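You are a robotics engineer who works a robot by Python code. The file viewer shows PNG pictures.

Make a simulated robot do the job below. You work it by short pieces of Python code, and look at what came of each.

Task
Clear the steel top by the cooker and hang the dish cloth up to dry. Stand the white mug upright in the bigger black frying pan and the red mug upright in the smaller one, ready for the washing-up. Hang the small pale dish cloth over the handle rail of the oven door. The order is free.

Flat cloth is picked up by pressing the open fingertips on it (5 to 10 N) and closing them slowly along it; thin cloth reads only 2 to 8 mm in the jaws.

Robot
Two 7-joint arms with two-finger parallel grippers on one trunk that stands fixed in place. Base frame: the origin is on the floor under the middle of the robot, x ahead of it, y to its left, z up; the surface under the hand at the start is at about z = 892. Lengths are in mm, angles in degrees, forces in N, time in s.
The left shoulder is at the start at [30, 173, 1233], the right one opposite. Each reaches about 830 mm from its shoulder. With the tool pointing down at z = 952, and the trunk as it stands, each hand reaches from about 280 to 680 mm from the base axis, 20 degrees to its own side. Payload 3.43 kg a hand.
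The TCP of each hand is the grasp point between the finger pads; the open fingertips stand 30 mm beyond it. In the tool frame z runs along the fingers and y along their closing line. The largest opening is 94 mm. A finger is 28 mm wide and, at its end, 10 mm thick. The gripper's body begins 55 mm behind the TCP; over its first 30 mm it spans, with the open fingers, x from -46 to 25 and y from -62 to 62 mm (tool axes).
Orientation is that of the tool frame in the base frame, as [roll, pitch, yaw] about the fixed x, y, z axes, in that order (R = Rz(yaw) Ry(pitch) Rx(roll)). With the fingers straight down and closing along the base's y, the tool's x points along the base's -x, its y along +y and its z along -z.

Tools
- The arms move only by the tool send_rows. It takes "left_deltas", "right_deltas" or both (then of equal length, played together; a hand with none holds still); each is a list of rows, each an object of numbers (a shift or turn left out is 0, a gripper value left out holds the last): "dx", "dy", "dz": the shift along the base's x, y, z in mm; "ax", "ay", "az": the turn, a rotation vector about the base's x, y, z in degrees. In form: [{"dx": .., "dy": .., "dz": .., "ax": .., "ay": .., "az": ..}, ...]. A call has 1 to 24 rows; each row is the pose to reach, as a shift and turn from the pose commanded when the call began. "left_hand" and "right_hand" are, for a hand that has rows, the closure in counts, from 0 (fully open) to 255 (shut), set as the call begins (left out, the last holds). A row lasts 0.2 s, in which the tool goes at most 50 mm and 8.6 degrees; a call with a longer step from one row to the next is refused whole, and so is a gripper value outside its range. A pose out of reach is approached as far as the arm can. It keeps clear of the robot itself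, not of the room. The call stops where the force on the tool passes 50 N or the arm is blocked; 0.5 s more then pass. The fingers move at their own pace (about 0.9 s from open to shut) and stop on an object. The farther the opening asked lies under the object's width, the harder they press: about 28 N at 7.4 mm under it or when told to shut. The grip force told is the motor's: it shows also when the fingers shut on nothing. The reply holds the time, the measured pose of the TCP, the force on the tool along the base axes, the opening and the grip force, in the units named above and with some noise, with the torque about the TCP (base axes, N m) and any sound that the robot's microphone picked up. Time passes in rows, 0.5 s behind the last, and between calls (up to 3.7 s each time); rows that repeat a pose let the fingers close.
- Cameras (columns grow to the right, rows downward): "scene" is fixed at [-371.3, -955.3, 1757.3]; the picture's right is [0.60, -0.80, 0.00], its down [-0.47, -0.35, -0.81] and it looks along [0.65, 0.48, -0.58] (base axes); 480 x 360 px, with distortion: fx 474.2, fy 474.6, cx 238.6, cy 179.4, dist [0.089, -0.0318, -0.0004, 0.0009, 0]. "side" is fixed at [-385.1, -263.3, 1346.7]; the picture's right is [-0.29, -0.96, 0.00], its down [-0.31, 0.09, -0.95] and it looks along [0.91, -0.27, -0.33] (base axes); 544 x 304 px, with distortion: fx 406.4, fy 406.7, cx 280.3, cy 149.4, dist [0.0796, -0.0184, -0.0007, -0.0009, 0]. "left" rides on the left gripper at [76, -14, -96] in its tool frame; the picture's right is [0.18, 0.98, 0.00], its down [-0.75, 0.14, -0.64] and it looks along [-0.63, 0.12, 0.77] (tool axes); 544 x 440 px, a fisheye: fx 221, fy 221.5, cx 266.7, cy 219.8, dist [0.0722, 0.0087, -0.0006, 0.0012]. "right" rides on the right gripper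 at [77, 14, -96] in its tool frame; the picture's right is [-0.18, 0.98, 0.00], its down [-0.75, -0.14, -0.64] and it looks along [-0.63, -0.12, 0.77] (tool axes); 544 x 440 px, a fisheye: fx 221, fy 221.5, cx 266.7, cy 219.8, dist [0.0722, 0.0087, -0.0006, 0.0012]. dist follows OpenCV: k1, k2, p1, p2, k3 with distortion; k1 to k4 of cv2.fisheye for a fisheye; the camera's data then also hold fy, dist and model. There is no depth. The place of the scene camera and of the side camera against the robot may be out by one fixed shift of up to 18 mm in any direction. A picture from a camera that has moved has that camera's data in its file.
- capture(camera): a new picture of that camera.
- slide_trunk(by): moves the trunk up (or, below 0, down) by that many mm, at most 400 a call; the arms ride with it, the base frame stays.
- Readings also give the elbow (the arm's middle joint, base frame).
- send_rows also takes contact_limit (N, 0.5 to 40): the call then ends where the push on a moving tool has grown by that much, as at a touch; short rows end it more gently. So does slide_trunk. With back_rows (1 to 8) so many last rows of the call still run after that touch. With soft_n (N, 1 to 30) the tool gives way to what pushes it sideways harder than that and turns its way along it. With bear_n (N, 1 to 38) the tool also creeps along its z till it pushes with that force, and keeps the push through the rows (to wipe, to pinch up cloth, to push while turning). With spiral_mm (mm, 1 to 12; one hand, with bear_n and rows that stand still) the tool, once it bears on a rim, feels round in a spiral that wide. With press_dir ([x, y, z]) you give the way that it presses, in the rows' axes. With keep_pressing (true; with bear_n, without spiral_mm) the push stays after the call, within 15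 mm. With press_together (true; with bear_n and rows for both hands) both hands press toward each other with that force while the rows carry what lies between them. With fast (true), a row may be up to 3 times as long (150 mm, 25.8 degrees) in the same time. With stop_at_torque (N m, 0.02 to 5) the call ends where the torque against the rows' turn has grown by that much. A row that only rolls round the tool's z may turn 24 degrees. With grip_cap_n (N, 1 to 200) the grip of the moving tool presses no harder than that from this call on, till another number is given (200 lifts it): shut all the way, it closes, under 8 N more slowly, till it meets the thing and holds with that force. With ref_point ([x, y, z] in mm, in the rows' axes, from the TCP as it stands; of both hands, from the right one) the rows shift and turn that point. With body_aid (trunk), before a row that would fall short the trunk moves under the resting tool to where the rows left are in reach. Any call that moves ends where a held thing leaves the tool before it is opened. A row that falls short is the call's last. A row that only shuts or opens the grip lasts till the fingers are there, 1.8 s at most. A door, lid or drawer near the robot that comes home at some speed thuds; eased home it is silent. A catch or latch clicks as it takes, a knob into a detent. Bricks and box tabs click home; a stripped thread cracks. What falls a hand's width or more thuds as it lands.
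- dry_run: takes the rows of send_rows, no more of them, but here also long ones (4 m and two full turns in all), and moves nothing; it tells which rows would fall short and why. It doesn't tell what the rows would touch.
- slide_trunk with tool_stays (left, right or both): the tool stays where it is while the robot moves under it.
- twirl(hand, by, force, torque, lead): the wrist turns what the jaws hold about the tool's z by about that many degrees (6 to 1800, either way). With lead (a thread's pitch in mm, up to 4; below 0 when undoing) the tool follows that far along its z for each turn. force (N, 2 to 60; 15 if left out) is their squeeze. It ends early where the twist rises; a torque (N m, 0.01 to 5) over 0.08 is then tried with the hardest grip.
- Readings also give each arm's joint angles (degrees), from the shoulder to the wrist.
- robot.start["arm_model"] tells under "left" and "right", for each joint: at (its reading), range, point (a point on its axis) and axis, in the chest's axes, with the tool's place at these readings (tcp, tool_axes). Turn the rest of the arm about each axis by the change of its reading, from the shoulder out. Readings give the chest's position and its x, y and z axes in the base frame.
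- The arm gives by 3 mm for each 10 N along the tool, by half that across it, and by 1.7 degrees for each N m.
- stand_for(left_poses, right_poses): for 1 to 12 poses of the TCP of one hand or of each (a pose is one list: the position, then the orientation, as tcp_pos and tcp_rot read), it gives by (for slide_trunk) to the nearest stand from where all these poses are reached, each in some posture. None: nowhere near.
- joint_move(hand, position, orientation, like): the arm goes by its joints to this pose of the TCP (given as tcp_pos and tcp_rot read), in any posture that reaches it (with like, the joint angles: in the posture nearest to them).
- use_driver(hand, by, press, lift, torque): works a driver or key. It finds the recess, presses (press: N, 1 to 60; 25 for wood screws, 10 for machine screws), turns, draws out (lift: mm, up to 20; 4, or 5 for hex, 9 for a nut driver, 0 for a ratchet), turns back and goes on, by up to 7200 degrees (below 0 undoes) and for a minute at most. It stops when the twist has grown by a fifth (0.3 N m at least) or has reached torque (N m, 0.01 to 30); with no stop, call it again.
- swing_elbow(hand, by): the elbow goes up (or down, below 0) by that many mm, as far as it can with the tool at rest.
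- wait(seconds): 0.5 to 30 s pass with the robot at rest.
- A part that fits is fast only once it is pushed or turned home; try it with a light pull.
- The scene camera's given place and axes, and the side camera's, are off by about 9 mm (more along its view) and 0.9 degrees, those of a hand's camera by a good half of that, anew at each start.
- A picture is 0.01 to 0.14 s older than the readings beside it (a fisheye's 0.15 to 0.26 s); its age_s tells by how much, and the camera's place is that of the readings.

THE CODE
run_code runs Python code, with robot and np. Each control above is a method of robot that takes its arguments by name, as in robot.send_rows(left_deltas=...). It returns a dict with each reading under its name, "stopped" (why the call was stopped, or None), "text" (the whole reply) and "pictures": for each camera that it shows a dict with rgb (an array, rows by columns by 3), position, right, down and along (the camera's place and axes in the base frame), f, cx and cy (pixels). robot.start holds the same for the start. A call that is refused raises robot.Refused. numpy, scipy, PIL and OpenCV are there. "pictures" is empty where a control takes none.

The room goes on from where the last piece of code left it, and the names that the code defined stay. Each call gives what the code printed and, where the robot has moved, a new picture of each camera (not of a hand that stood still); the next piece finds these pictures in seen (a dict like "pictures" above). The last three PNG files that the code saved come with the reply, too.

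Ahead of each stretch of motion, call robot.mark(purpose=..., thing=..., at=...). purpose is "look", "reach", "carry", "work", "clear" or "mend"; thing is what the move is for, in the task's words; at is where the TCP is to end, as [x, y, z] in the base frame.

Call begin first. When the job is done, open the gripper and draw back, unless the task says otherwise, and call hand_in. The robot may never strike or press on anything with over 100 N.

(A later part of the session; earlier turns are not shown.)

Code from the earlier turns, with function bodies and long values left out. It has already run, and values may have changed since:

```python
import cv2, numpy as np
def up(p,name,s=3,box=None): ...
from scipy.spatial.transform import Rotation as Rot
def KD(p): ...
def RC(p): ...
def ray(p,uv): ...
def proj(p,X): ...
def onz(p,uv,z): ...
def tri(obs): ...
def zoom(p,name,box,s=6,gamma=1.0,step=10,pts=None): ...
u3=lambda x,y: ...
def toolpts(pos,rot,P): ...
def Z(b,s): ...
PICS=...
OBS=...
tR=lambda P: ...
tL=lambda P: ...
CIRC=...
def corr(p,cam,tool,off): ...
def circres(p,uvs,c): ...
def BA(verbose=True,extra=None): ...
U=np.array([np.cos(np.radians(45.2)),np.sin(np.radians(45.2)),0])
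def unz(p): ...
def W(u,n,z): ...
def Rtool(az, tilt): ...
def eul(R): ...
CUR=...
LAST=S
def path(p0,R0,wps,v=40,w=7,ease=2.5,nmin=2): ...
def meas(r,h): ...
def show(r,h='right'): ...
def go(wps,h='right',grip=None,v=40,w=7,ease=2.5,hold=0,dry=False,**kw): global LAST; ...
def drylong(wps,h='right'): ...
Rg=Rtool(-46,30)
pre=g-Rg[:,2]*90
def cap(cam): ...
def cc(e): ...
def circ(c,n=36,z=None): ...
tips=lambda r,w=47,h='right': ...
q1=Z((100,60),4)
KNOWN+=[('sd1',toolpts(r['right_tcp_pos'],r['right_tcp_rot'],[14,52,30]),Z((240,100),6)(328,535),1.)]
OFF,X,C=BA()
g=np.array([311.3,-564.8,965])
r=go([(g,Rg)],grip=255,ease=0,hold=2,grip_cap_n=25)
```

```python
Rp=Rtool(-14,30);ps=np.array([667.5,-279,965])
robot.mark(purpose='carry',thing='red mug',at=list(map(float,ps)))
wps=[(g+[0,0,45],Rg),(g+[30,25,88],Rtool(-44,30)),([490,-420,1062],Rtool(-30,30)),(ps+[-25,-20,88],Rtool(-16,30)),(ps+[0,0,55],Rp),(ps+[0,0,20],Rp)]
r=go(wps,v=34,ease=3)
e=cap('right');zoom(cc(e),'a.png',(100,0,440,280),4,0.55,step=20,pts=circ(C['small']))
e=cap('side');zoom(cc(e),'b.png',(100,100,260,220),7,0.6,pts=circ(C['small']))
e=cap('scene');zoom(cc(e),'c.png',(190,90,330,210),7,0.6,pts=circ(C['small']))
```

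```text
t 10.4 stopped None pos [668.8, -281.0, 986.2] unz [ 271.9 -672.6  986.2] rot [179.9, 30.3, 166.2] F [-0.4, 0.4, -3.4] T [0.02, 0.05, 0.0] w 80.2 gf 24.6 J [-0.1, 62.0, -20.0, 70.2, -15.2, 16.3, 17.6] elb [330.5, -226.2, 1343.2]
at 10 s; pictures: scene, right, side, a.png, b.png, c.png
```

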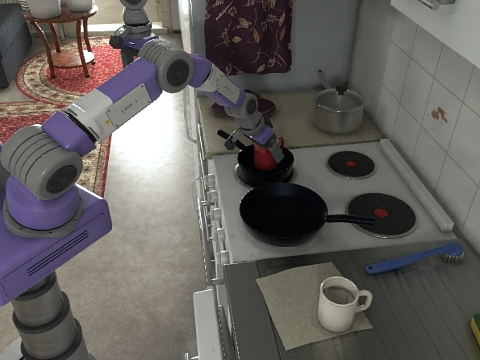

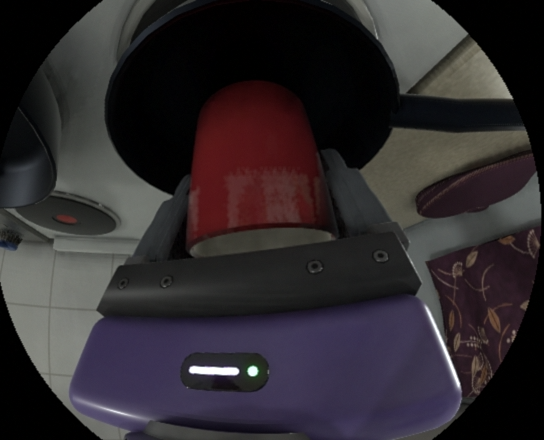

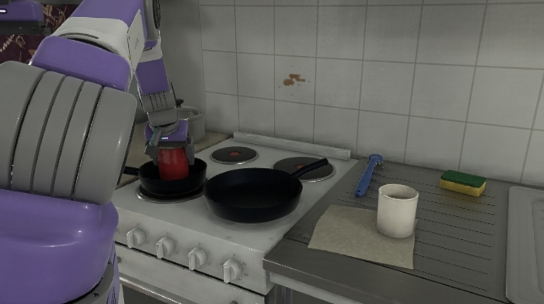

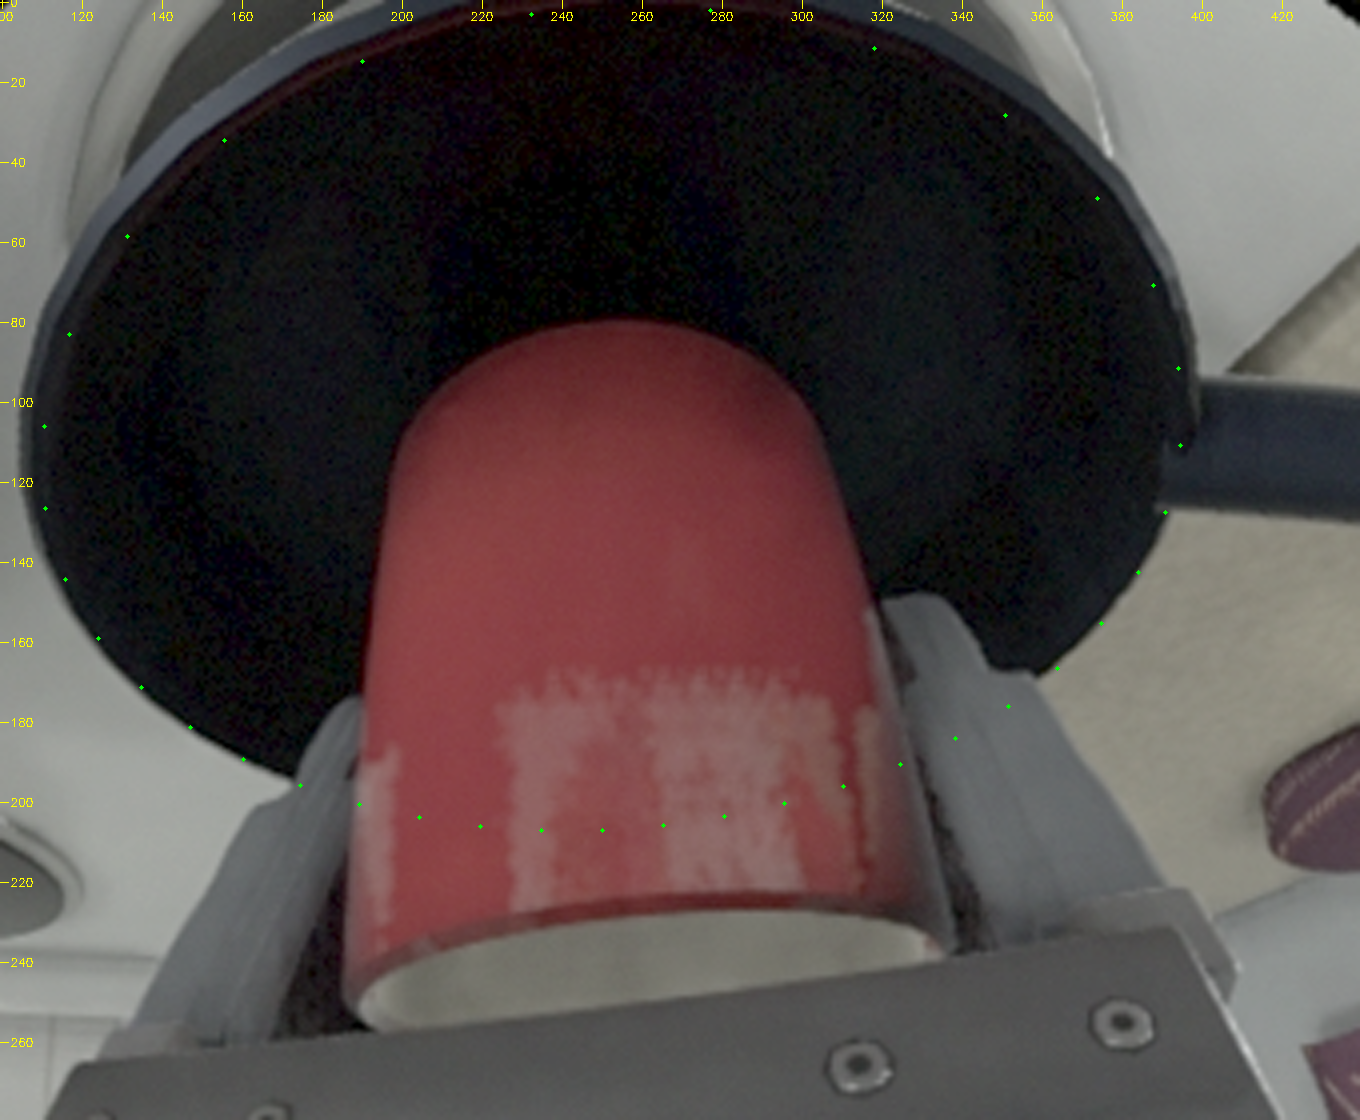

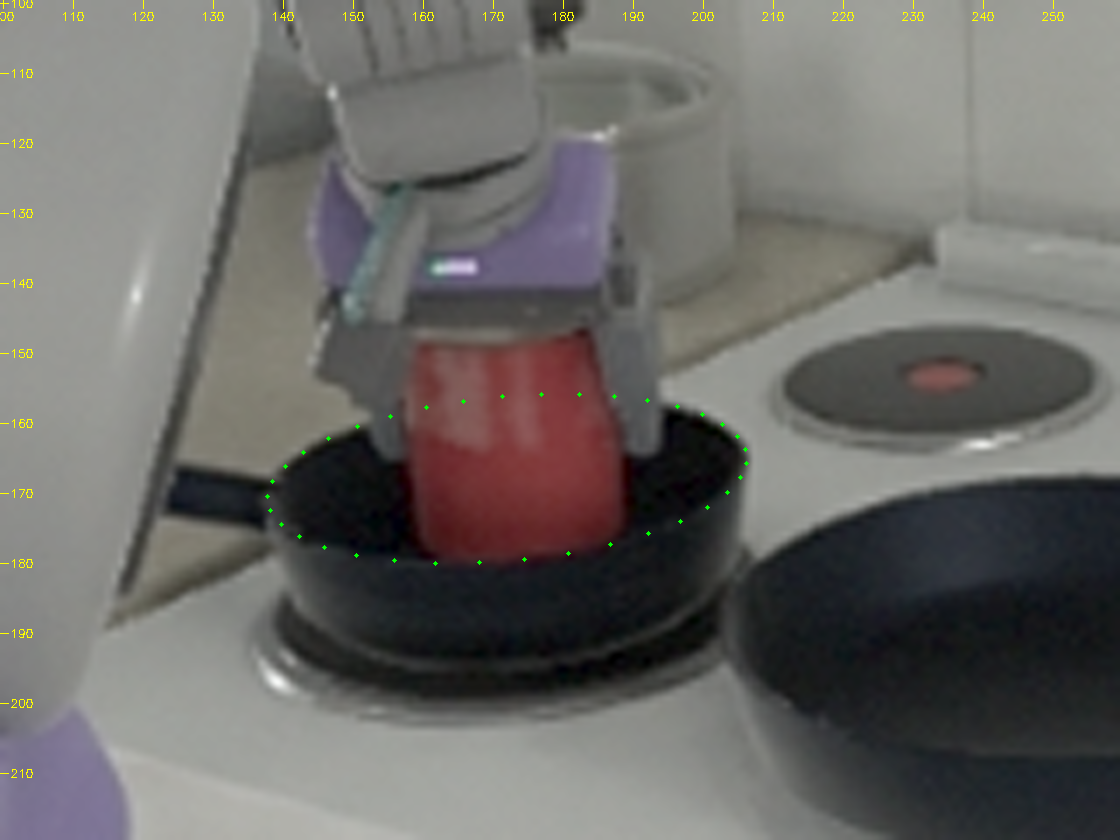

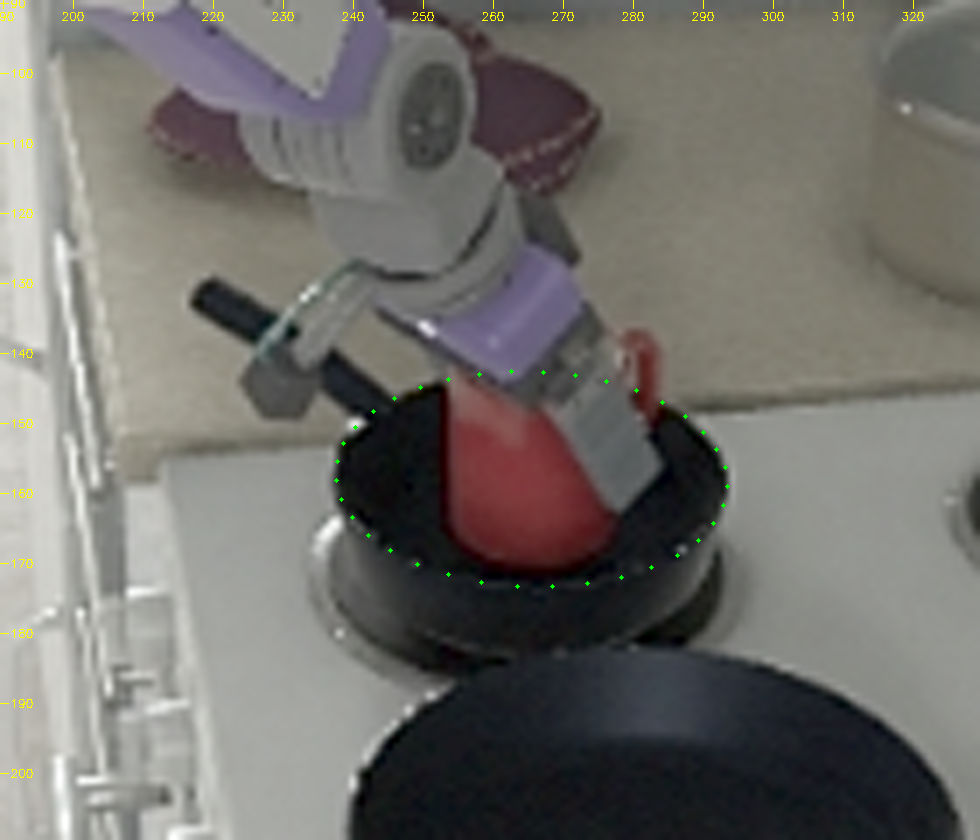

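```python
r=go([(ps+[0,0,-8],Rp)],v=3.5,ease=0.5,contact_limit=4)
```

```text
clock: 12.5
left_tcp_pos: [427.7, -45.0, 1245.1]
left_tcp_rot: [-180.0, 0.0, -180.0]
left_ft_force: [-0.3, -0.2, 0.1]
left_ft_torque: [0.02, 0.03, -0.01]
left_grip_width: 93.7
left_finger_force: 0.1
left_joint angles: [-34.3, 34.1, 1.1, 86.1, -17.7, 72.5, 42.6]
left_elbow: [204.2, 145.9, 1506.2]
right_tcp_pos: [666.9, -280.5, 968.8]
right_tcp_rot: [179.9, 30.3, 166.2]
right_ft_force: [0.2, 0.7, -2.6]
right_ft_torque: [-0.04, 0.02, -0.02]
right_grip_width: 80.2
right_finger_force: 25.0
right_joint angles: [0.4, 64.2, -20.2, 69.4, -15.0, 14.8, 17.8]
right_elbow: [335.3, -226.1, 1331.5]
right joints allow a turn about the tool's z of: [210.0, -220.0]
trunk travel left (down, up): [-350.0, 60.0]
chest position: [-0.3, 0.4, 1232.1]
chest axes: [[1.0, 0.0, 0.0], [0.0, 1.0, 0.0], [0.0, 0.0, 1.0]]
stopped in row 8 (right hand): the force on the tool changed by as much as was asked; the commanded pose now lies on the row's line, as far along as the tool got
t 12.5 stopped stopped in row 8 (right hand): the force on the tool changed by as much as was asked; the commanded pose now lies on the row's line, as far along as the tool got pos [666.9, -280.5, 968.8] unz [ 270.9 -670.9  968.8] rot [179.9, 30.3, 166.2] F [0.2, 0.7, -2.6] T [-0.04, 0.02, -0.02] w 80.2 gf 25.0 J [0.4, 64.2, -20.2, 69.4, -15.0, 14.8, 17.8] elb [335.3, -226.1, 1331.5]
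at 12 s; pictures: scene, right, side
```

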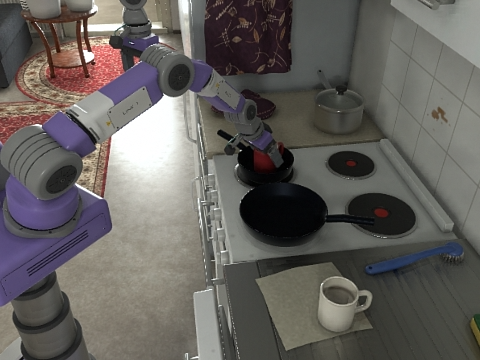

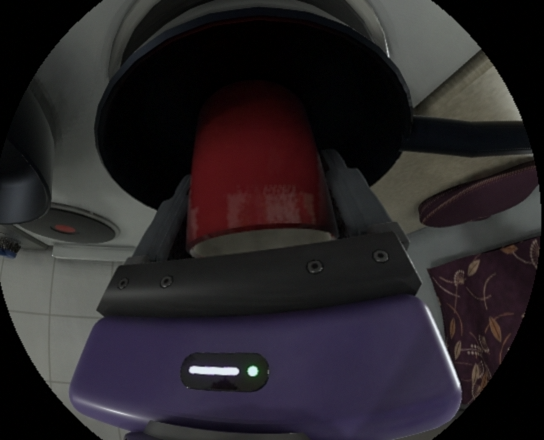

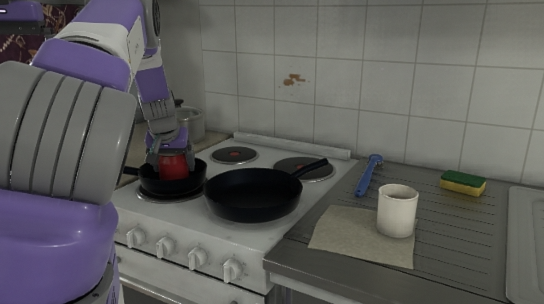

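```python
p,Rm=CUR['right']
robot.mark(purpose='clear',thing='red mug',at=list(map(float,p-Rp[:,2]*90)))
r=go([(p+[0,0,-1],Rp)],grip=0,ease=0)
p=CUR['right'][0]
Rw=Rtool(-47,30);gw=np.array([289.3,-711.5,966]);prew=gw-Rw[:,2]*90
robot.mark(purpose='reach',thing='white mug',at=list(map(float,gw)))
r=go([(p-Rp[:,2]*45,Rp),(p-Rp[:,2]*100,Rp),([540,-330,1090],Rtool(-22,30)),([330,-580,1085],Rtool(-44,30)),(prew,Rw)],v=42,ease=2.5)
PICS['r2']=cap('right')
zoom(cc(PICS['r2']),'a.png',(100,0,440,280),4,0.8,step=20,pts=np.r_[circ(C['white']),[X[k] for k in 'ABCD'],tips(r)])
```

```text
t 13.3 stopped None pos [668.2, -279.9, 966.3] unz [ 272.2 -671.4  966.3] rot [-179.8, 29.6, 165.8] F [-0.4, 0.5, 1.0] T [-0.02, 0.03, -0.02] w 94.0 gf 0.0 J [0.2, 64.9, -20.5, 68.4, -14.8, 15.9, 18.3] elb [337.7, -222.7, 1327.5]
t 17.5 stopped None pos [257.4, -680.1, 1041.8] unz [-301.2 -661.9 1041.8] rot [179.6, 29.7, 132.9] F [0.4, 0.1, 0.5] T [0.0, -0.02, 0.0] w 94.0 gf 0.0 J [81.8, 27.2, 16.9, 97.8, -10.1, 10.3, -17.6] elb [64.2, -430.0, 1426.6]
at 18 s; pictures: scene, right, side, a.png
```

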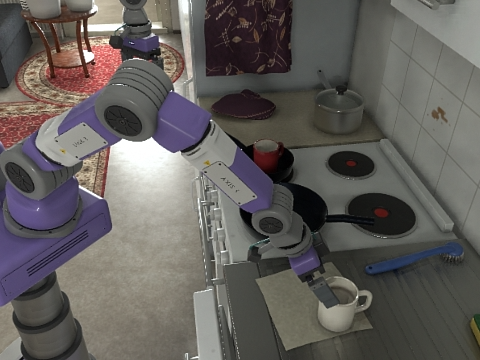

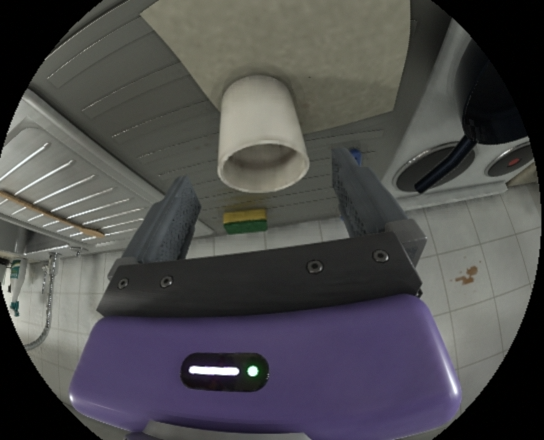

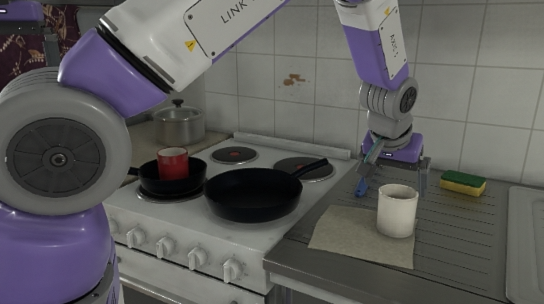

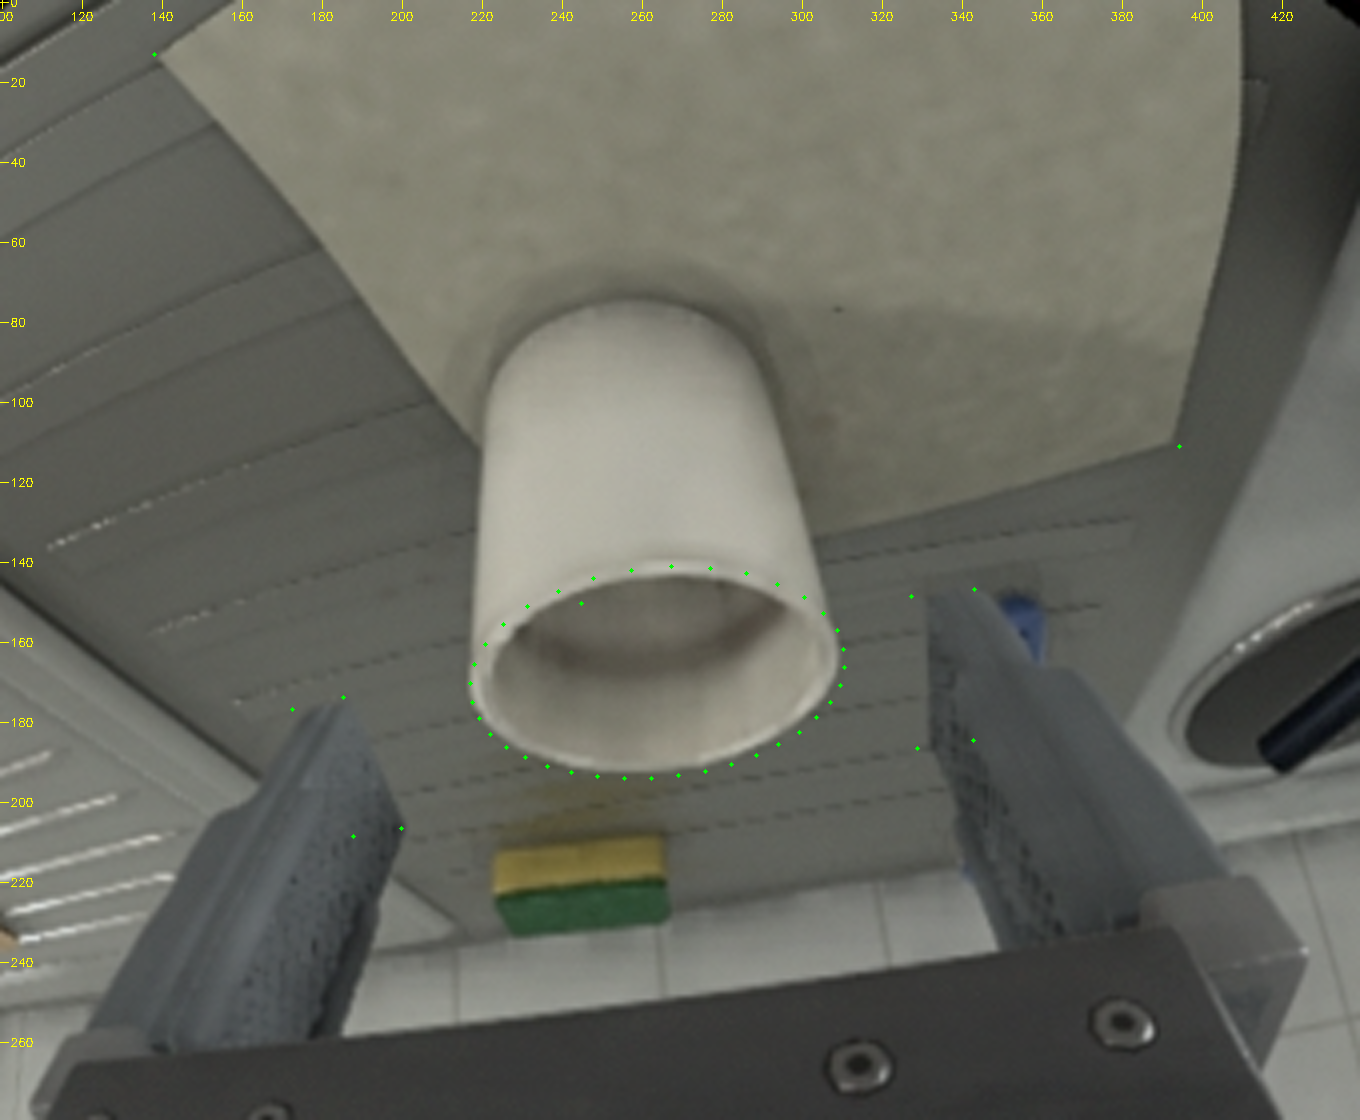

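```python
r=go([(gw,Rw)],v=25,ease=2)
r=go([(gw,Rw)],grip=255,ease=0,hold=2,grip_cap_n=28)
```

```text
t 19.1 stopped None pos [288.3, -713.9, 964.7] unz [-303.4 -707.6  964.7] rot [179.7, 29.7, 132.9] F [-0.3, 0.0, 0.1] T [0.0, 0.03, 0.01] w 94.0 gf 0.1 J [75.5, 42.3, 11.6, 83.3, -11.6, 9.2, -16.4] elb [96.9, -466.8, 1353.6]
t 20.4 stopped None pos [289.2, -712.3, 964.1] unz [-301.6 -707.1  964.1] rot [-179.8, 29.8, 132.6] F [0.6, -0.7, 0.1] T [0.0, -0.06, 0.01] w 80.0 gf 28.2 J [74.4, 42.1, 10.3, 83.8, -11.4, 8.5, -15.6] elb [101.5, -463.1, 1357.5]
at 20 s; pictures: scene, right, side
```

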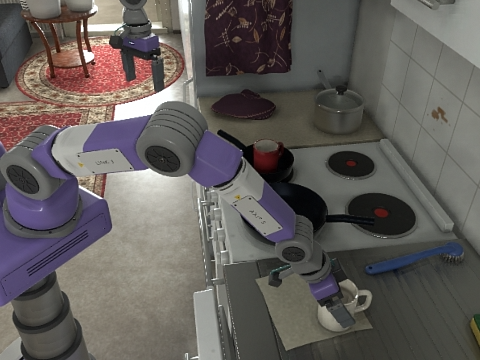

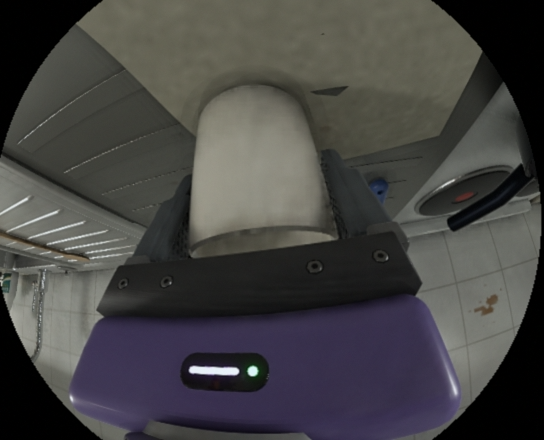

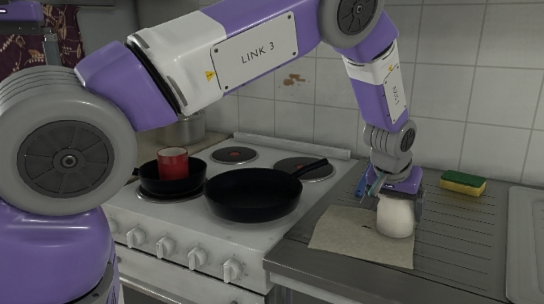

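```python
Rb=Rtool(-40,30);pb=np.array([490,-452.5,968])
robot.mark(purpose='carry',thing='white mug',at=list(map(float,pb)))
wps=[(gw+[0,0,35],Rw),(gw+[25,32,78],Rtool(-46.5,30)),((gw+pb)/2+[0,0,88],Rtool(-43.5,30)),(pb+[-20,-26,78],Rtool(-40.5,30)),(pb+[0,0,45],Rb),(pb+[0,0,16],Rb)]
r=go(wps,v=24,ease=3.5)
e=cap('right');zoom(cc(e),'a.png',(40,0,500,280),3,0.55,step=20,pts=circ(C['big']))
```

```text
t 25.1 stopped None pos [490.6, -452.7, 981.9] unz [  24.5 -667.1  981.9] rot [-180.0, 29.8, 139.9] F [-0.7, -0.1, -3.3] T [0.0, 0.03, -0.01] w 80.0 gf 27.7 J [4.9, 46.4, -35.2, 102.4, -7.6, -2.3, 21.7] elb [278.8, -282.8, 1404.7]
at 25 s; pictures: scene, right, side, a.png
```

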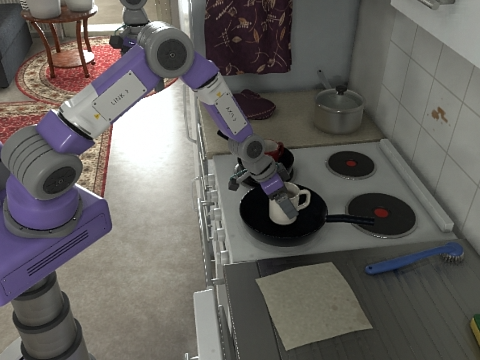

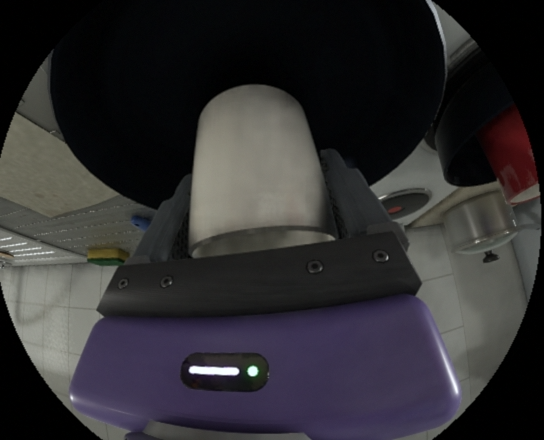

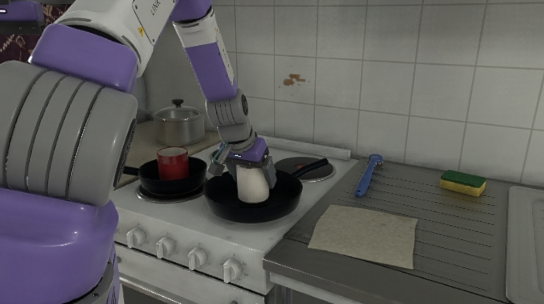

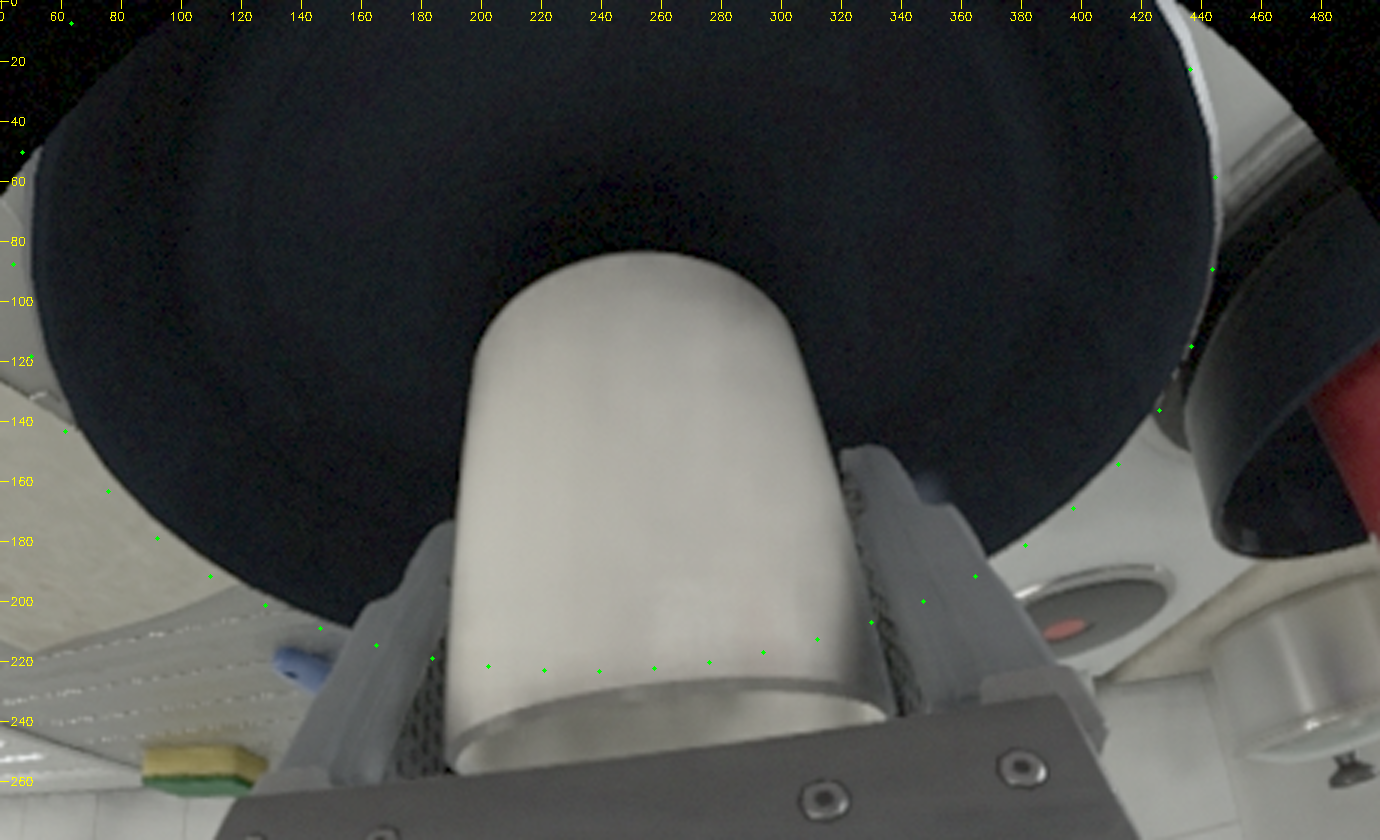

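```python
r=go([(pb+[0,0,-10],Rb)],v=3.0,ease=0.5,contact_limit=4)
e1=cap('scene');e2=cap('side');e3=cap('left')
zoom(cc(e1),'a.png',(230,230,400,360),7,0.8,pts=[X[k] for k in 'ABCD'])
zoom(cc(e2),'b.png',(280,180,440,290),8,0.8,pts=[X[k] for k in 'ABCD'])
```

```text
clock: 27.3
left_tcp_pos: [427.7, -45.1, 1245.0]
left_tcp_rot: [-180.0, 0.0, -180.0]
left_ft_force: [0.0, 1.1, 0.7]
left_ft_torque: [-0.04, 0.0, -0.01]
left_grip_width: 93.7
left_finger_force: 0.1
left_joint angles: [-34.4, 34.1, 1.1, 86.1, -17.7, 72.5, 42.6]
left_elbow: [204.2, 145.9, 1506.2]
right_tcp_pos: [489.1, -453.7, 967.5]
right_tcp_rot: [-179.9, 29.8, 139.9]
right_ft_force: [0.5, 0.1, -2.3]
right_ft_torque: [0.04, 0.02, 0.02]
right_grip_width: 80.0
right_finger_force: 27.9
right_joint angles: [6.1, 48.5, -34.5, 101.6, -7.3, -3.8, 21.8]
right_elbow: [285.8, -284.1, 1396.5]
right joints allow a turn about the tool's z of: [250.0, -310.0]
trunk travel left (down, up): [-350.0, 60.0]
chest position: [-0.3, 0.4, 1232.1]
chest axes: [[1.0, 0.0, 0.0], [0.0, 1.0, 0.0], [0.0, 0.0, 1.0]]
stopped in row 9 (right hand): the force on the tool changed by as much as was asked; the commanded pose now lies on the row's line, as far along as the tool got
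t 27.3 stopped stopped in row 9 (right hand): the force on the tool changed by as much as was asked; the commanded pose now lies on the row's line, as far along as the tool got pos [489.1, -453.7, 967.5] unz [  22.7 -666.7  967.5] rot [-179.9, 29.8, 139.9] F [0.5, 0.1, -2.3] T [0.04, 0.02, 0.02] w 80.0 gf 27.9 J [6.1, 48.5, -34.5, 101.6, -7.3, -3.8, 21.8] elb [285.8, -284.1, 1396.5]
at 27 s; pictures: scene, right, side, a.png, b.png
```

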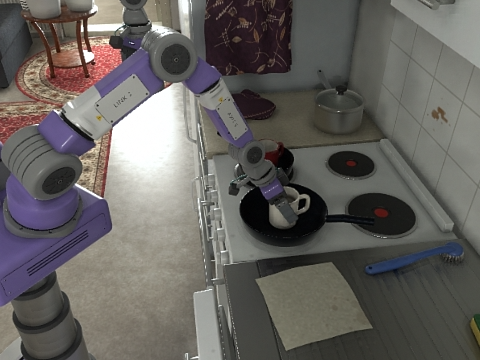

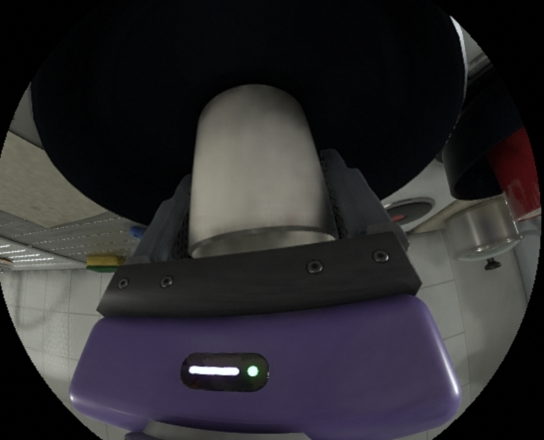

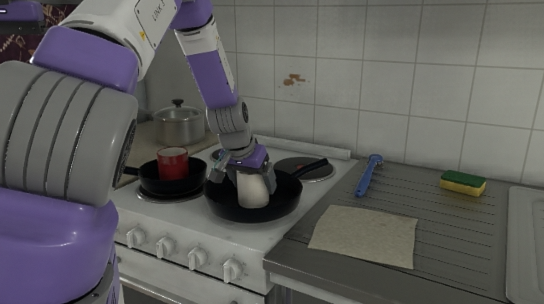

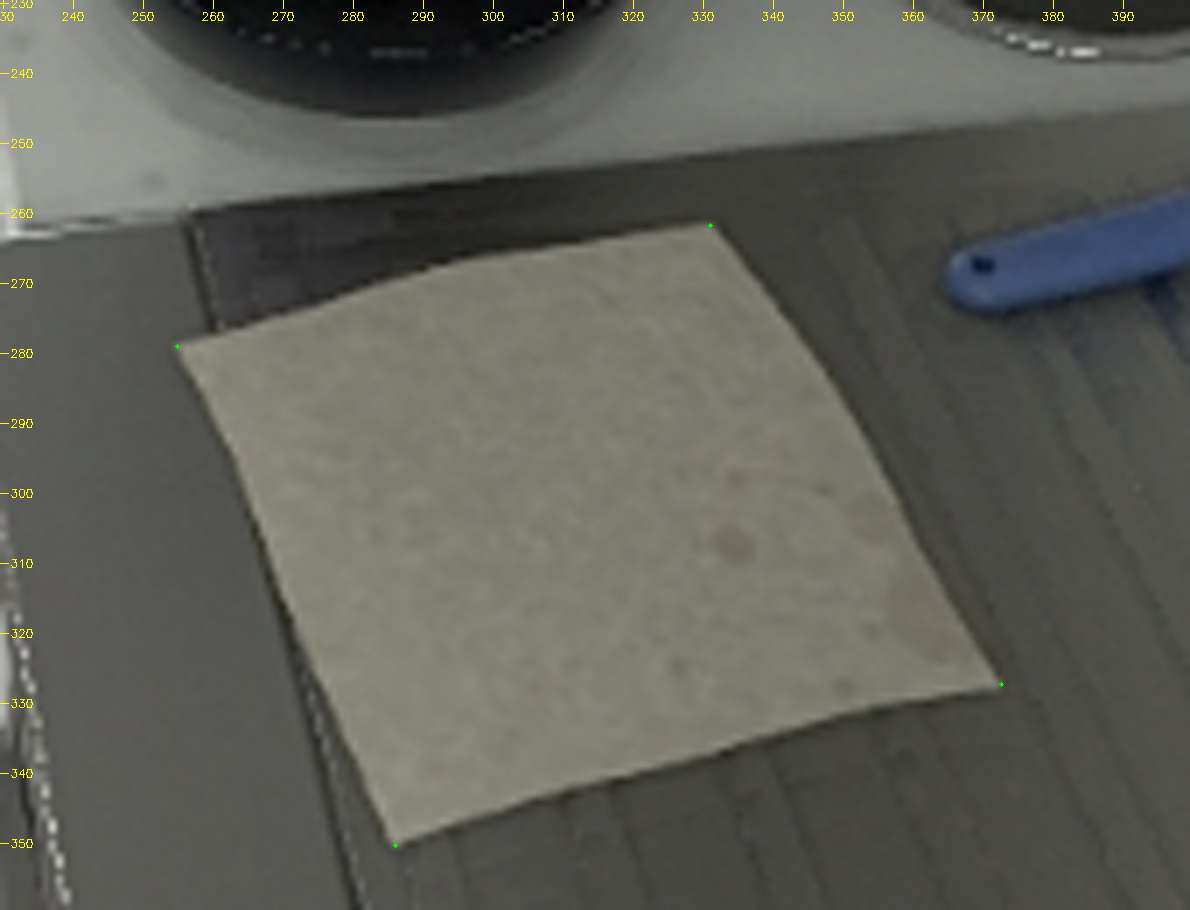

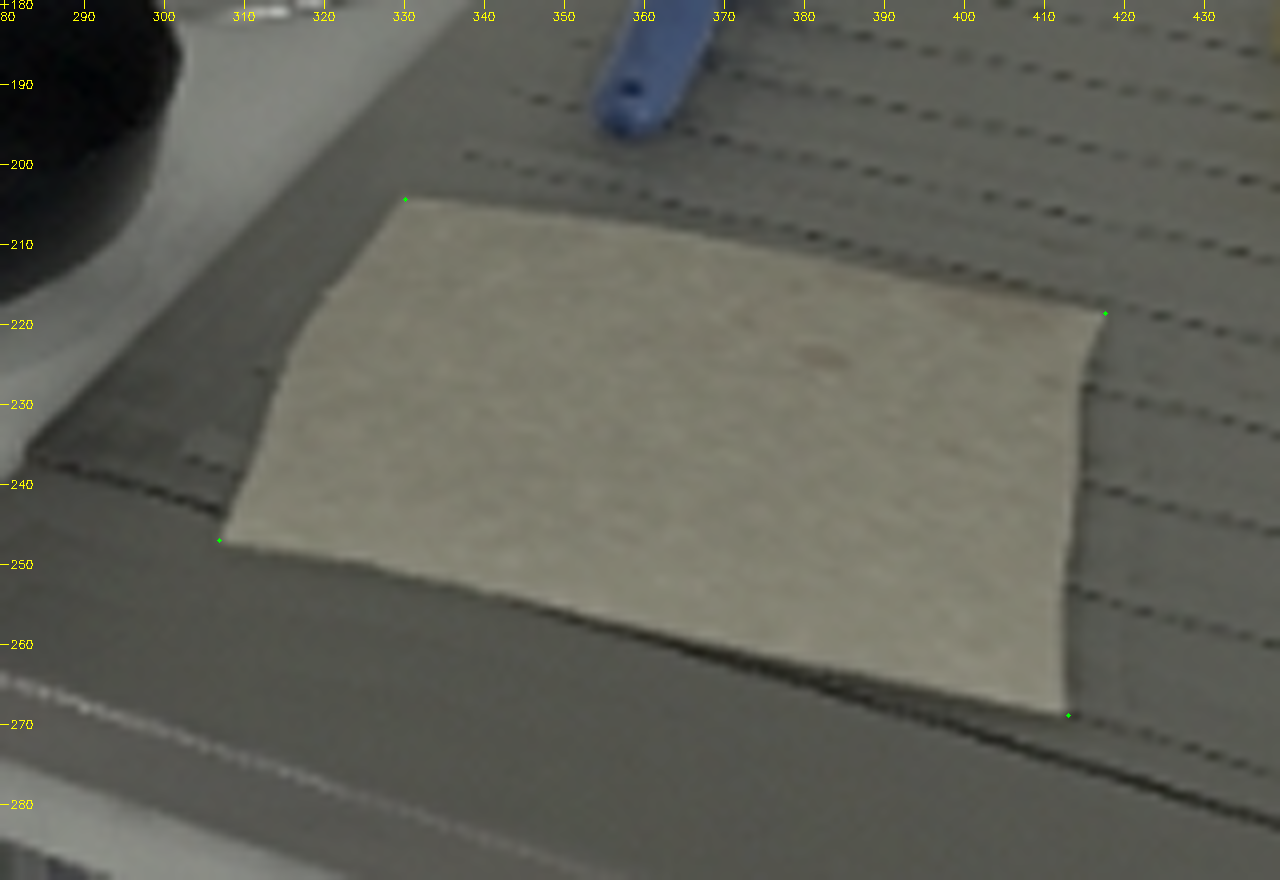

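```python
z1=Z((230,230),7)
for nm,qs in {'AD':[(177,346),(260,323),(340,298),(460,262),(600,240),(710,224)],'BC':[(395,846),(560,797),(700,757),(860,711),(1001,684)],'AB':[(235,455),(290,620),(340,730)],'DC':[(830,378),(900,505),(950,600)]}.items():
    print(nm,[unz(onz(cc(e1),z1(*q),902))[:2] for q in qs])
Rc=Rtool(-37,0);pc=W(-186,-661,932)
Rh=Rtool(45.2,0)
def Rhang(t): # closing line across the rail, fingers leaning toward the door by t
    return Rot.from_rotvec(-U*np.radians(t)).as_matrix()@Rh
print(unz(Rhang(30)[:,2]*100),unz(Rhang(30)[:,1]*100))
drylong([(pc+[0,0,60],Rc),(pc,Rc),(pc+[0,0,200],Rc),(W(-50,-450,1130),Rtool(0,0)),(W(155,-400,1000),Rh),(W(155,-475,940),Rhang(20)),(W(155,-450,830),Rhang(20)),(W(155,-420,790),Rhang(10)),(W(155,-350,950),Rhang(10))])
```

```text
AD [array([-167.8, -558.3]), array([-161.9, -588.1]), array([-154.8, -617.4]), array([-144.6, -662.2]), array([-141.5, -713.1]), array([-139.7, -753.3])]
BC [array([-363.3, -586.5]), array([-354.5, -638.2]), array([-347.2, -682.9]), array([-338.5, -735.3]), array([-335.1, -780.6])]
AB [array([-216.4, -568.6]), array([-282.2, -572.8]), array([-323. , -579.4])]
DC [array([-212.8, -770.8]), array([-266.5, -774.8]), array([-303.7, -776.9])]
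[  0.  -50.  -86.6] [  0.   86.6 -50. ]
every row is in reach
at 27 s; pictures: scene, side
```

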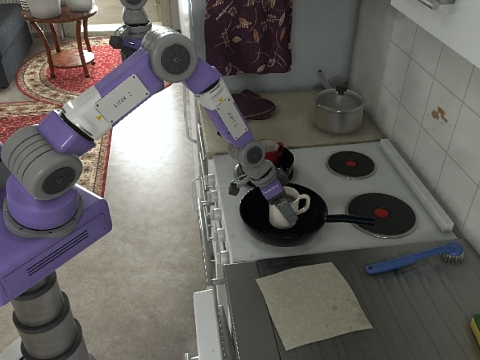

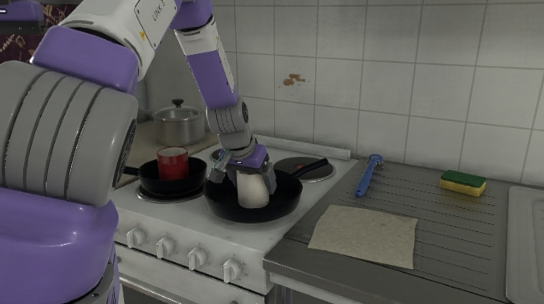

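```python
p,Rm=CUR['right']
robot.mark(purpose='clear',thing='white mug',at=list(map(float,p-Rb[:,2]*90)))
r=go([(p+[0,0,-0.5],Rb)],grip=0,ease=0)
p=CUR['right'][0]
r=go([(p-Rb[:,2]*90,Rb)],v=35,ease=1.5)
Rc=Rtool(-37.5,0);pc=W(-188,-666,932)
robot.mark(purpose='reach',thing='dish cloth',at=list(map(float,pc)))
r=go([(W(-60,-630,1050),Rtool(-39,19)),(W(-160,-658,1020),Rtool(-38,4)),(pc+[0,0,45],Rc),(pc+[0,0,13],Rc)],grip=108,v=36,ease=2.5)
e=cap('right');zoom(cc(e),'a.png',(40,0,500,280),3,0.8,step=20,pts=np.r_[[X[k] for k in 'ABCD'],tips(r,27)])
e=cap('side');zoom(cc(e),'b.png',(280,150,440,290),7,0.8,pts=tips(r,27))
```

```text
t 28.3 stopped None pos [490.2, -452.1, 966.7] unz [  24.6 -666.4  966.7] rot [-179.9, 29.8, 139.9] F [-0.5, 0.4, -0.2] T [0.04, 0.01, 0.01] w 93.9 gf 0.0 J [6.1, 48.6, -34.5, 101.8, -7.2, -4.0, 21.8] elb [290.0, -284.0, 1395.1]
t 29.7 stopped None pos [453.9, -424.6, 1043.8] unz [  18.5 -621.3 1043.8] rot [180.0, 29.8, 139.8] F [1.2, 0.5, -0.7] T [-0.02, -0.02, 0.01] w 93.9 gf 0.1 J [-8.4, 35.9, -45.1, 115.0, -6.4, -1.3, 20.5] elb [241.8, -251.7, 1466.2]
t 32.2 stopped None pos [343.0, -600.0, 944.1] unz [-184.1 -666.2  944.1] rot [179.7, 0.1, 142.4] F [1.0, 0.5, -1.1] T [0.01, -0.01, -0.02] w 54.3 gf 0.0 J [45.9, 47.8, -14.2, 74.6, -1.3, 42.1, -15.5] elb [206.7, -422.0, 1345.9]
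at 32 s; pictures: scene, right, side, a.png, b.png
```

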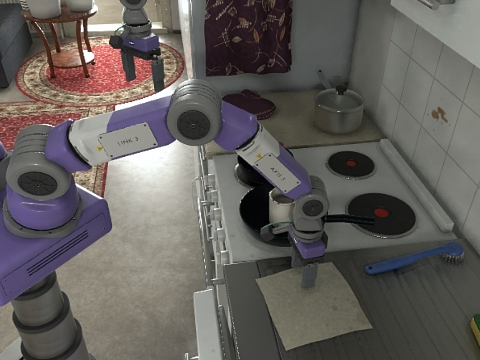

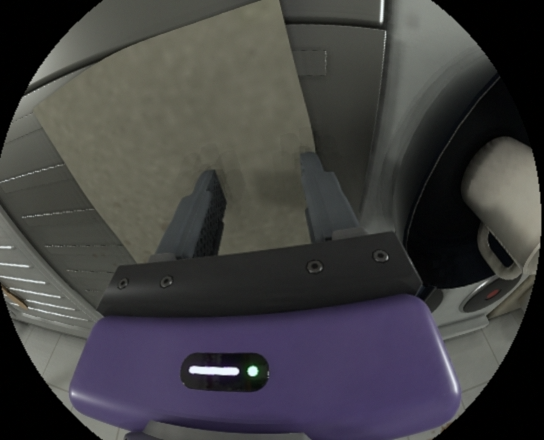

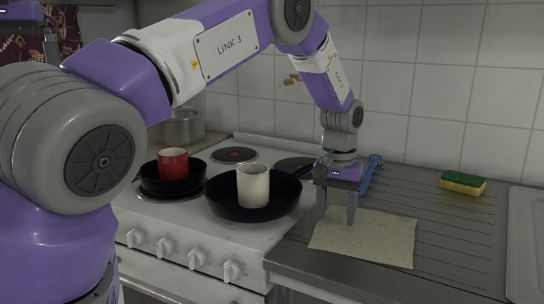

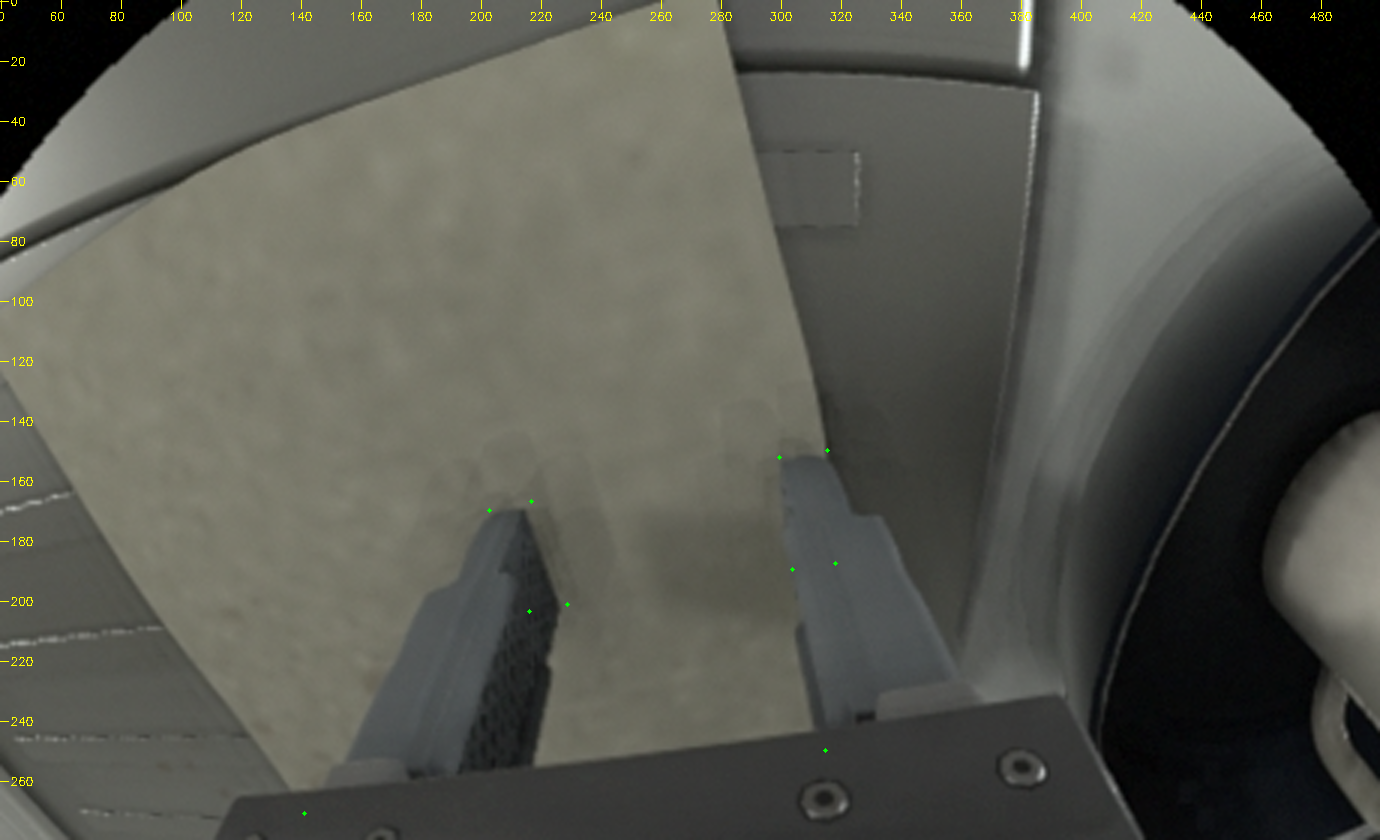

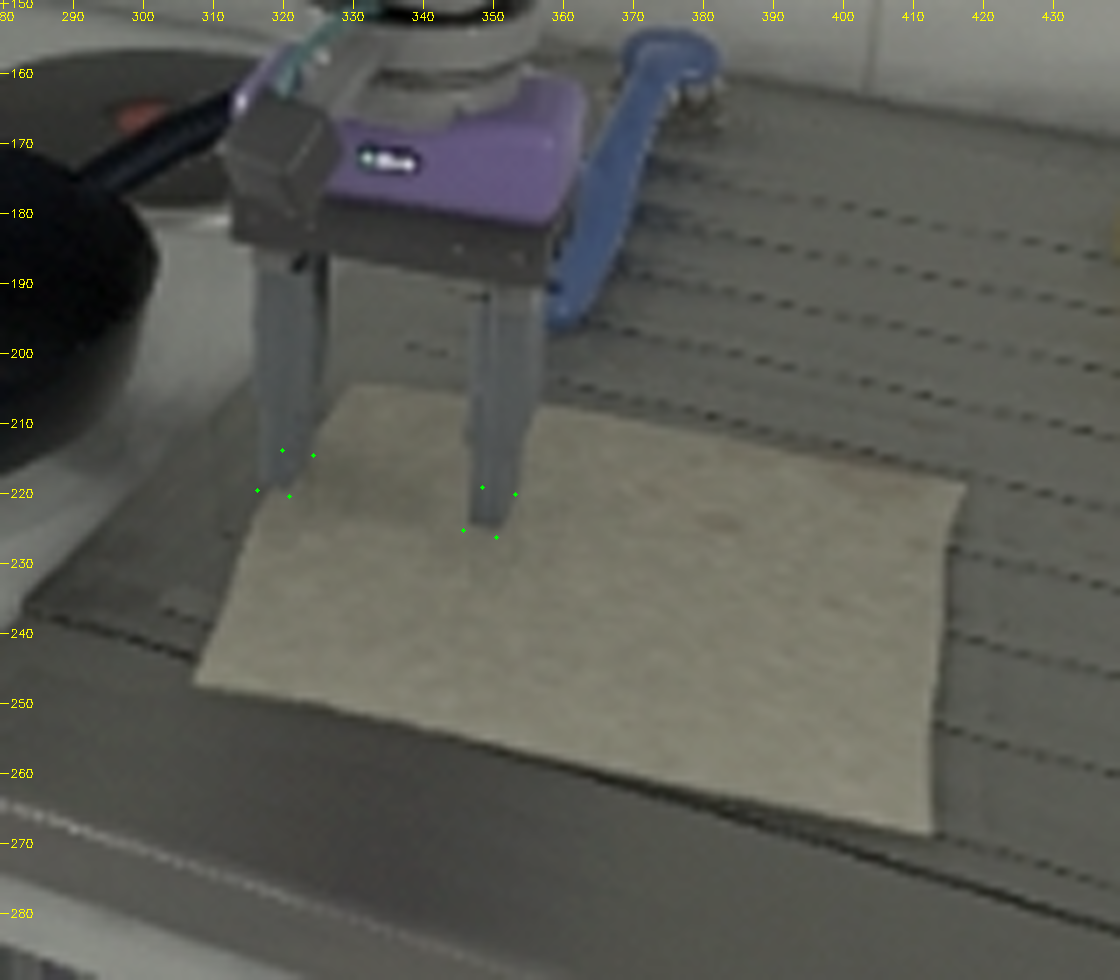

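```python
r=go([(W(-190,-666,935),Rc),(W(-190,-666,922),Rc)],v=3.0,ease=0.5,contact_limit=4)
zero=[{'dx':0,'dy':0,'dz':0}]
r=robot.send_rows(right_deltas=zero*3,bear_n=7);show(r)
r=robot.send_rows(right_deltas=zero*10,bear_n=7,right_hand=255,grip_cap_n=7);show(r);print(r['text'][-300:])
LAST=r;CUR['right']=(meas(r,'right')[0],Rc)
e=cap('right');zoom(cc(e),'a.png',(40,0,500,280),3,0.8,step=20)
e=cap('side');zoom(cc(e),'b.png',(280,150,440,290),7,0.8)
```

```text
clock: 34.0
left_tcp_pos: [427.6, -44.8, 1245.1]
left_tcp_rot: [-180.0, 0.0, -180.0]
left_ft_force: [-0.7, 0.6, 0.3]
left_ft_torque: [-0.02, -0.04, 0.02]
left_grip_width: 93.7
left_finger_force: 0.1
left_joint angles: [-34.4, 34.1, 1.1, 86.1, -17.7, 72.5, 42.6]
left_elbow: [204.2, 145.9, 1506.2]
right_tcp_pos: [339.3, -603.4, 931.8]
right_tcp_rot: [179.7, 0.1, 142.3]
right_ft_force: [-0.1, -0.7, 0.8]
right_ft_torque: [-0.02, 0.0, 0.01]
right_grip_width: 54.3
right_finger_force: 0.1
right_joint angles: [46.6, 49.3, -14.0, 73.8, -1.2, 41.2, -15.9]
right_elbow: [205.2, -422.4, 1336.4]
right joints allow a turn about the tool's z of: [220.0, -190.0]
trunk travel left (down, up): [-350.0, 60.0]
chest position: [-0.4, 0.6, 1232.1]
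chest axes: [[1.0, 0.0, 0.0001], [0.0, 1.0, -0.0002], [-0.0001, 0.0002, 1.0]]
stopped in row 7 (right hand): the force on the tool changed by as much as was asked; the commanded pose now lies on the row's line, as far along as the tool got
t 34.0 stopped stopped in row 7 (right hand): the force on the tool changed by as much as was asked; the commanded pose now lies on the row's line, as far along as the tool got pos [339.3, -603.4, 931.8] unz [-189.1 -665.9  931.8] rot [179.7, 0.1, 142.3] F [-0.1, -0.7, 0.8] T [-0.02, 0.0, 0.01] w 54.3 gf 0.1 J [46.6, 49.3, -14.0, 73.8, -1.2, 41.2, -15.9] elb [205.2, -422.4, 1336.4]
t 35.0 stopped None pos [339.4, -603.4, 931.4] unz [-189.  -666.   931.4] rot [179.9, 0.2, 142.4] F [0.2, 0.0, 8.4] T [0.04, 0.08, -0.03] w 54.3 gf 0.1 J [46.6, 49.5, -14.0, 73.6, -1.2, 41.2, -15.9] elb [208.2, -424.5, 1334.9]
t 40.6 stopped None pos [338.9, -603.9, 931.5] unz [-189.7 -666.   931.5] rot [-179.9, 0.1, 142.4] F [-0.6, -0.4, 6.9] T [0.01, 0.05, 0.0] w 0.0 gf 18.5 J [46.5, 49.5, -14.2, 73.7, -1.4, 41.1, -15.8] elb [208.4, -424.3, 1338.4]
, 49.5, -14.2, 73.7, -1.4, 41.1, -15.8]
right_elbow: [208.4, -424.3, 1338.4]
right joints allow a turn about the tool's z of: [220.0, -190.0]
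trunk travel left (down, up): [-350.0, 60.0]
chest position: [-0.7, 0.9, 1232.7]
chest axes: [[1.0, 0.0, 0.0003], [0.0, 1.0, -0.0005], [-0.0003, 0.0005, 1.0]]
at 41 s; pictures: scene, right, side, a.png, b.png
```

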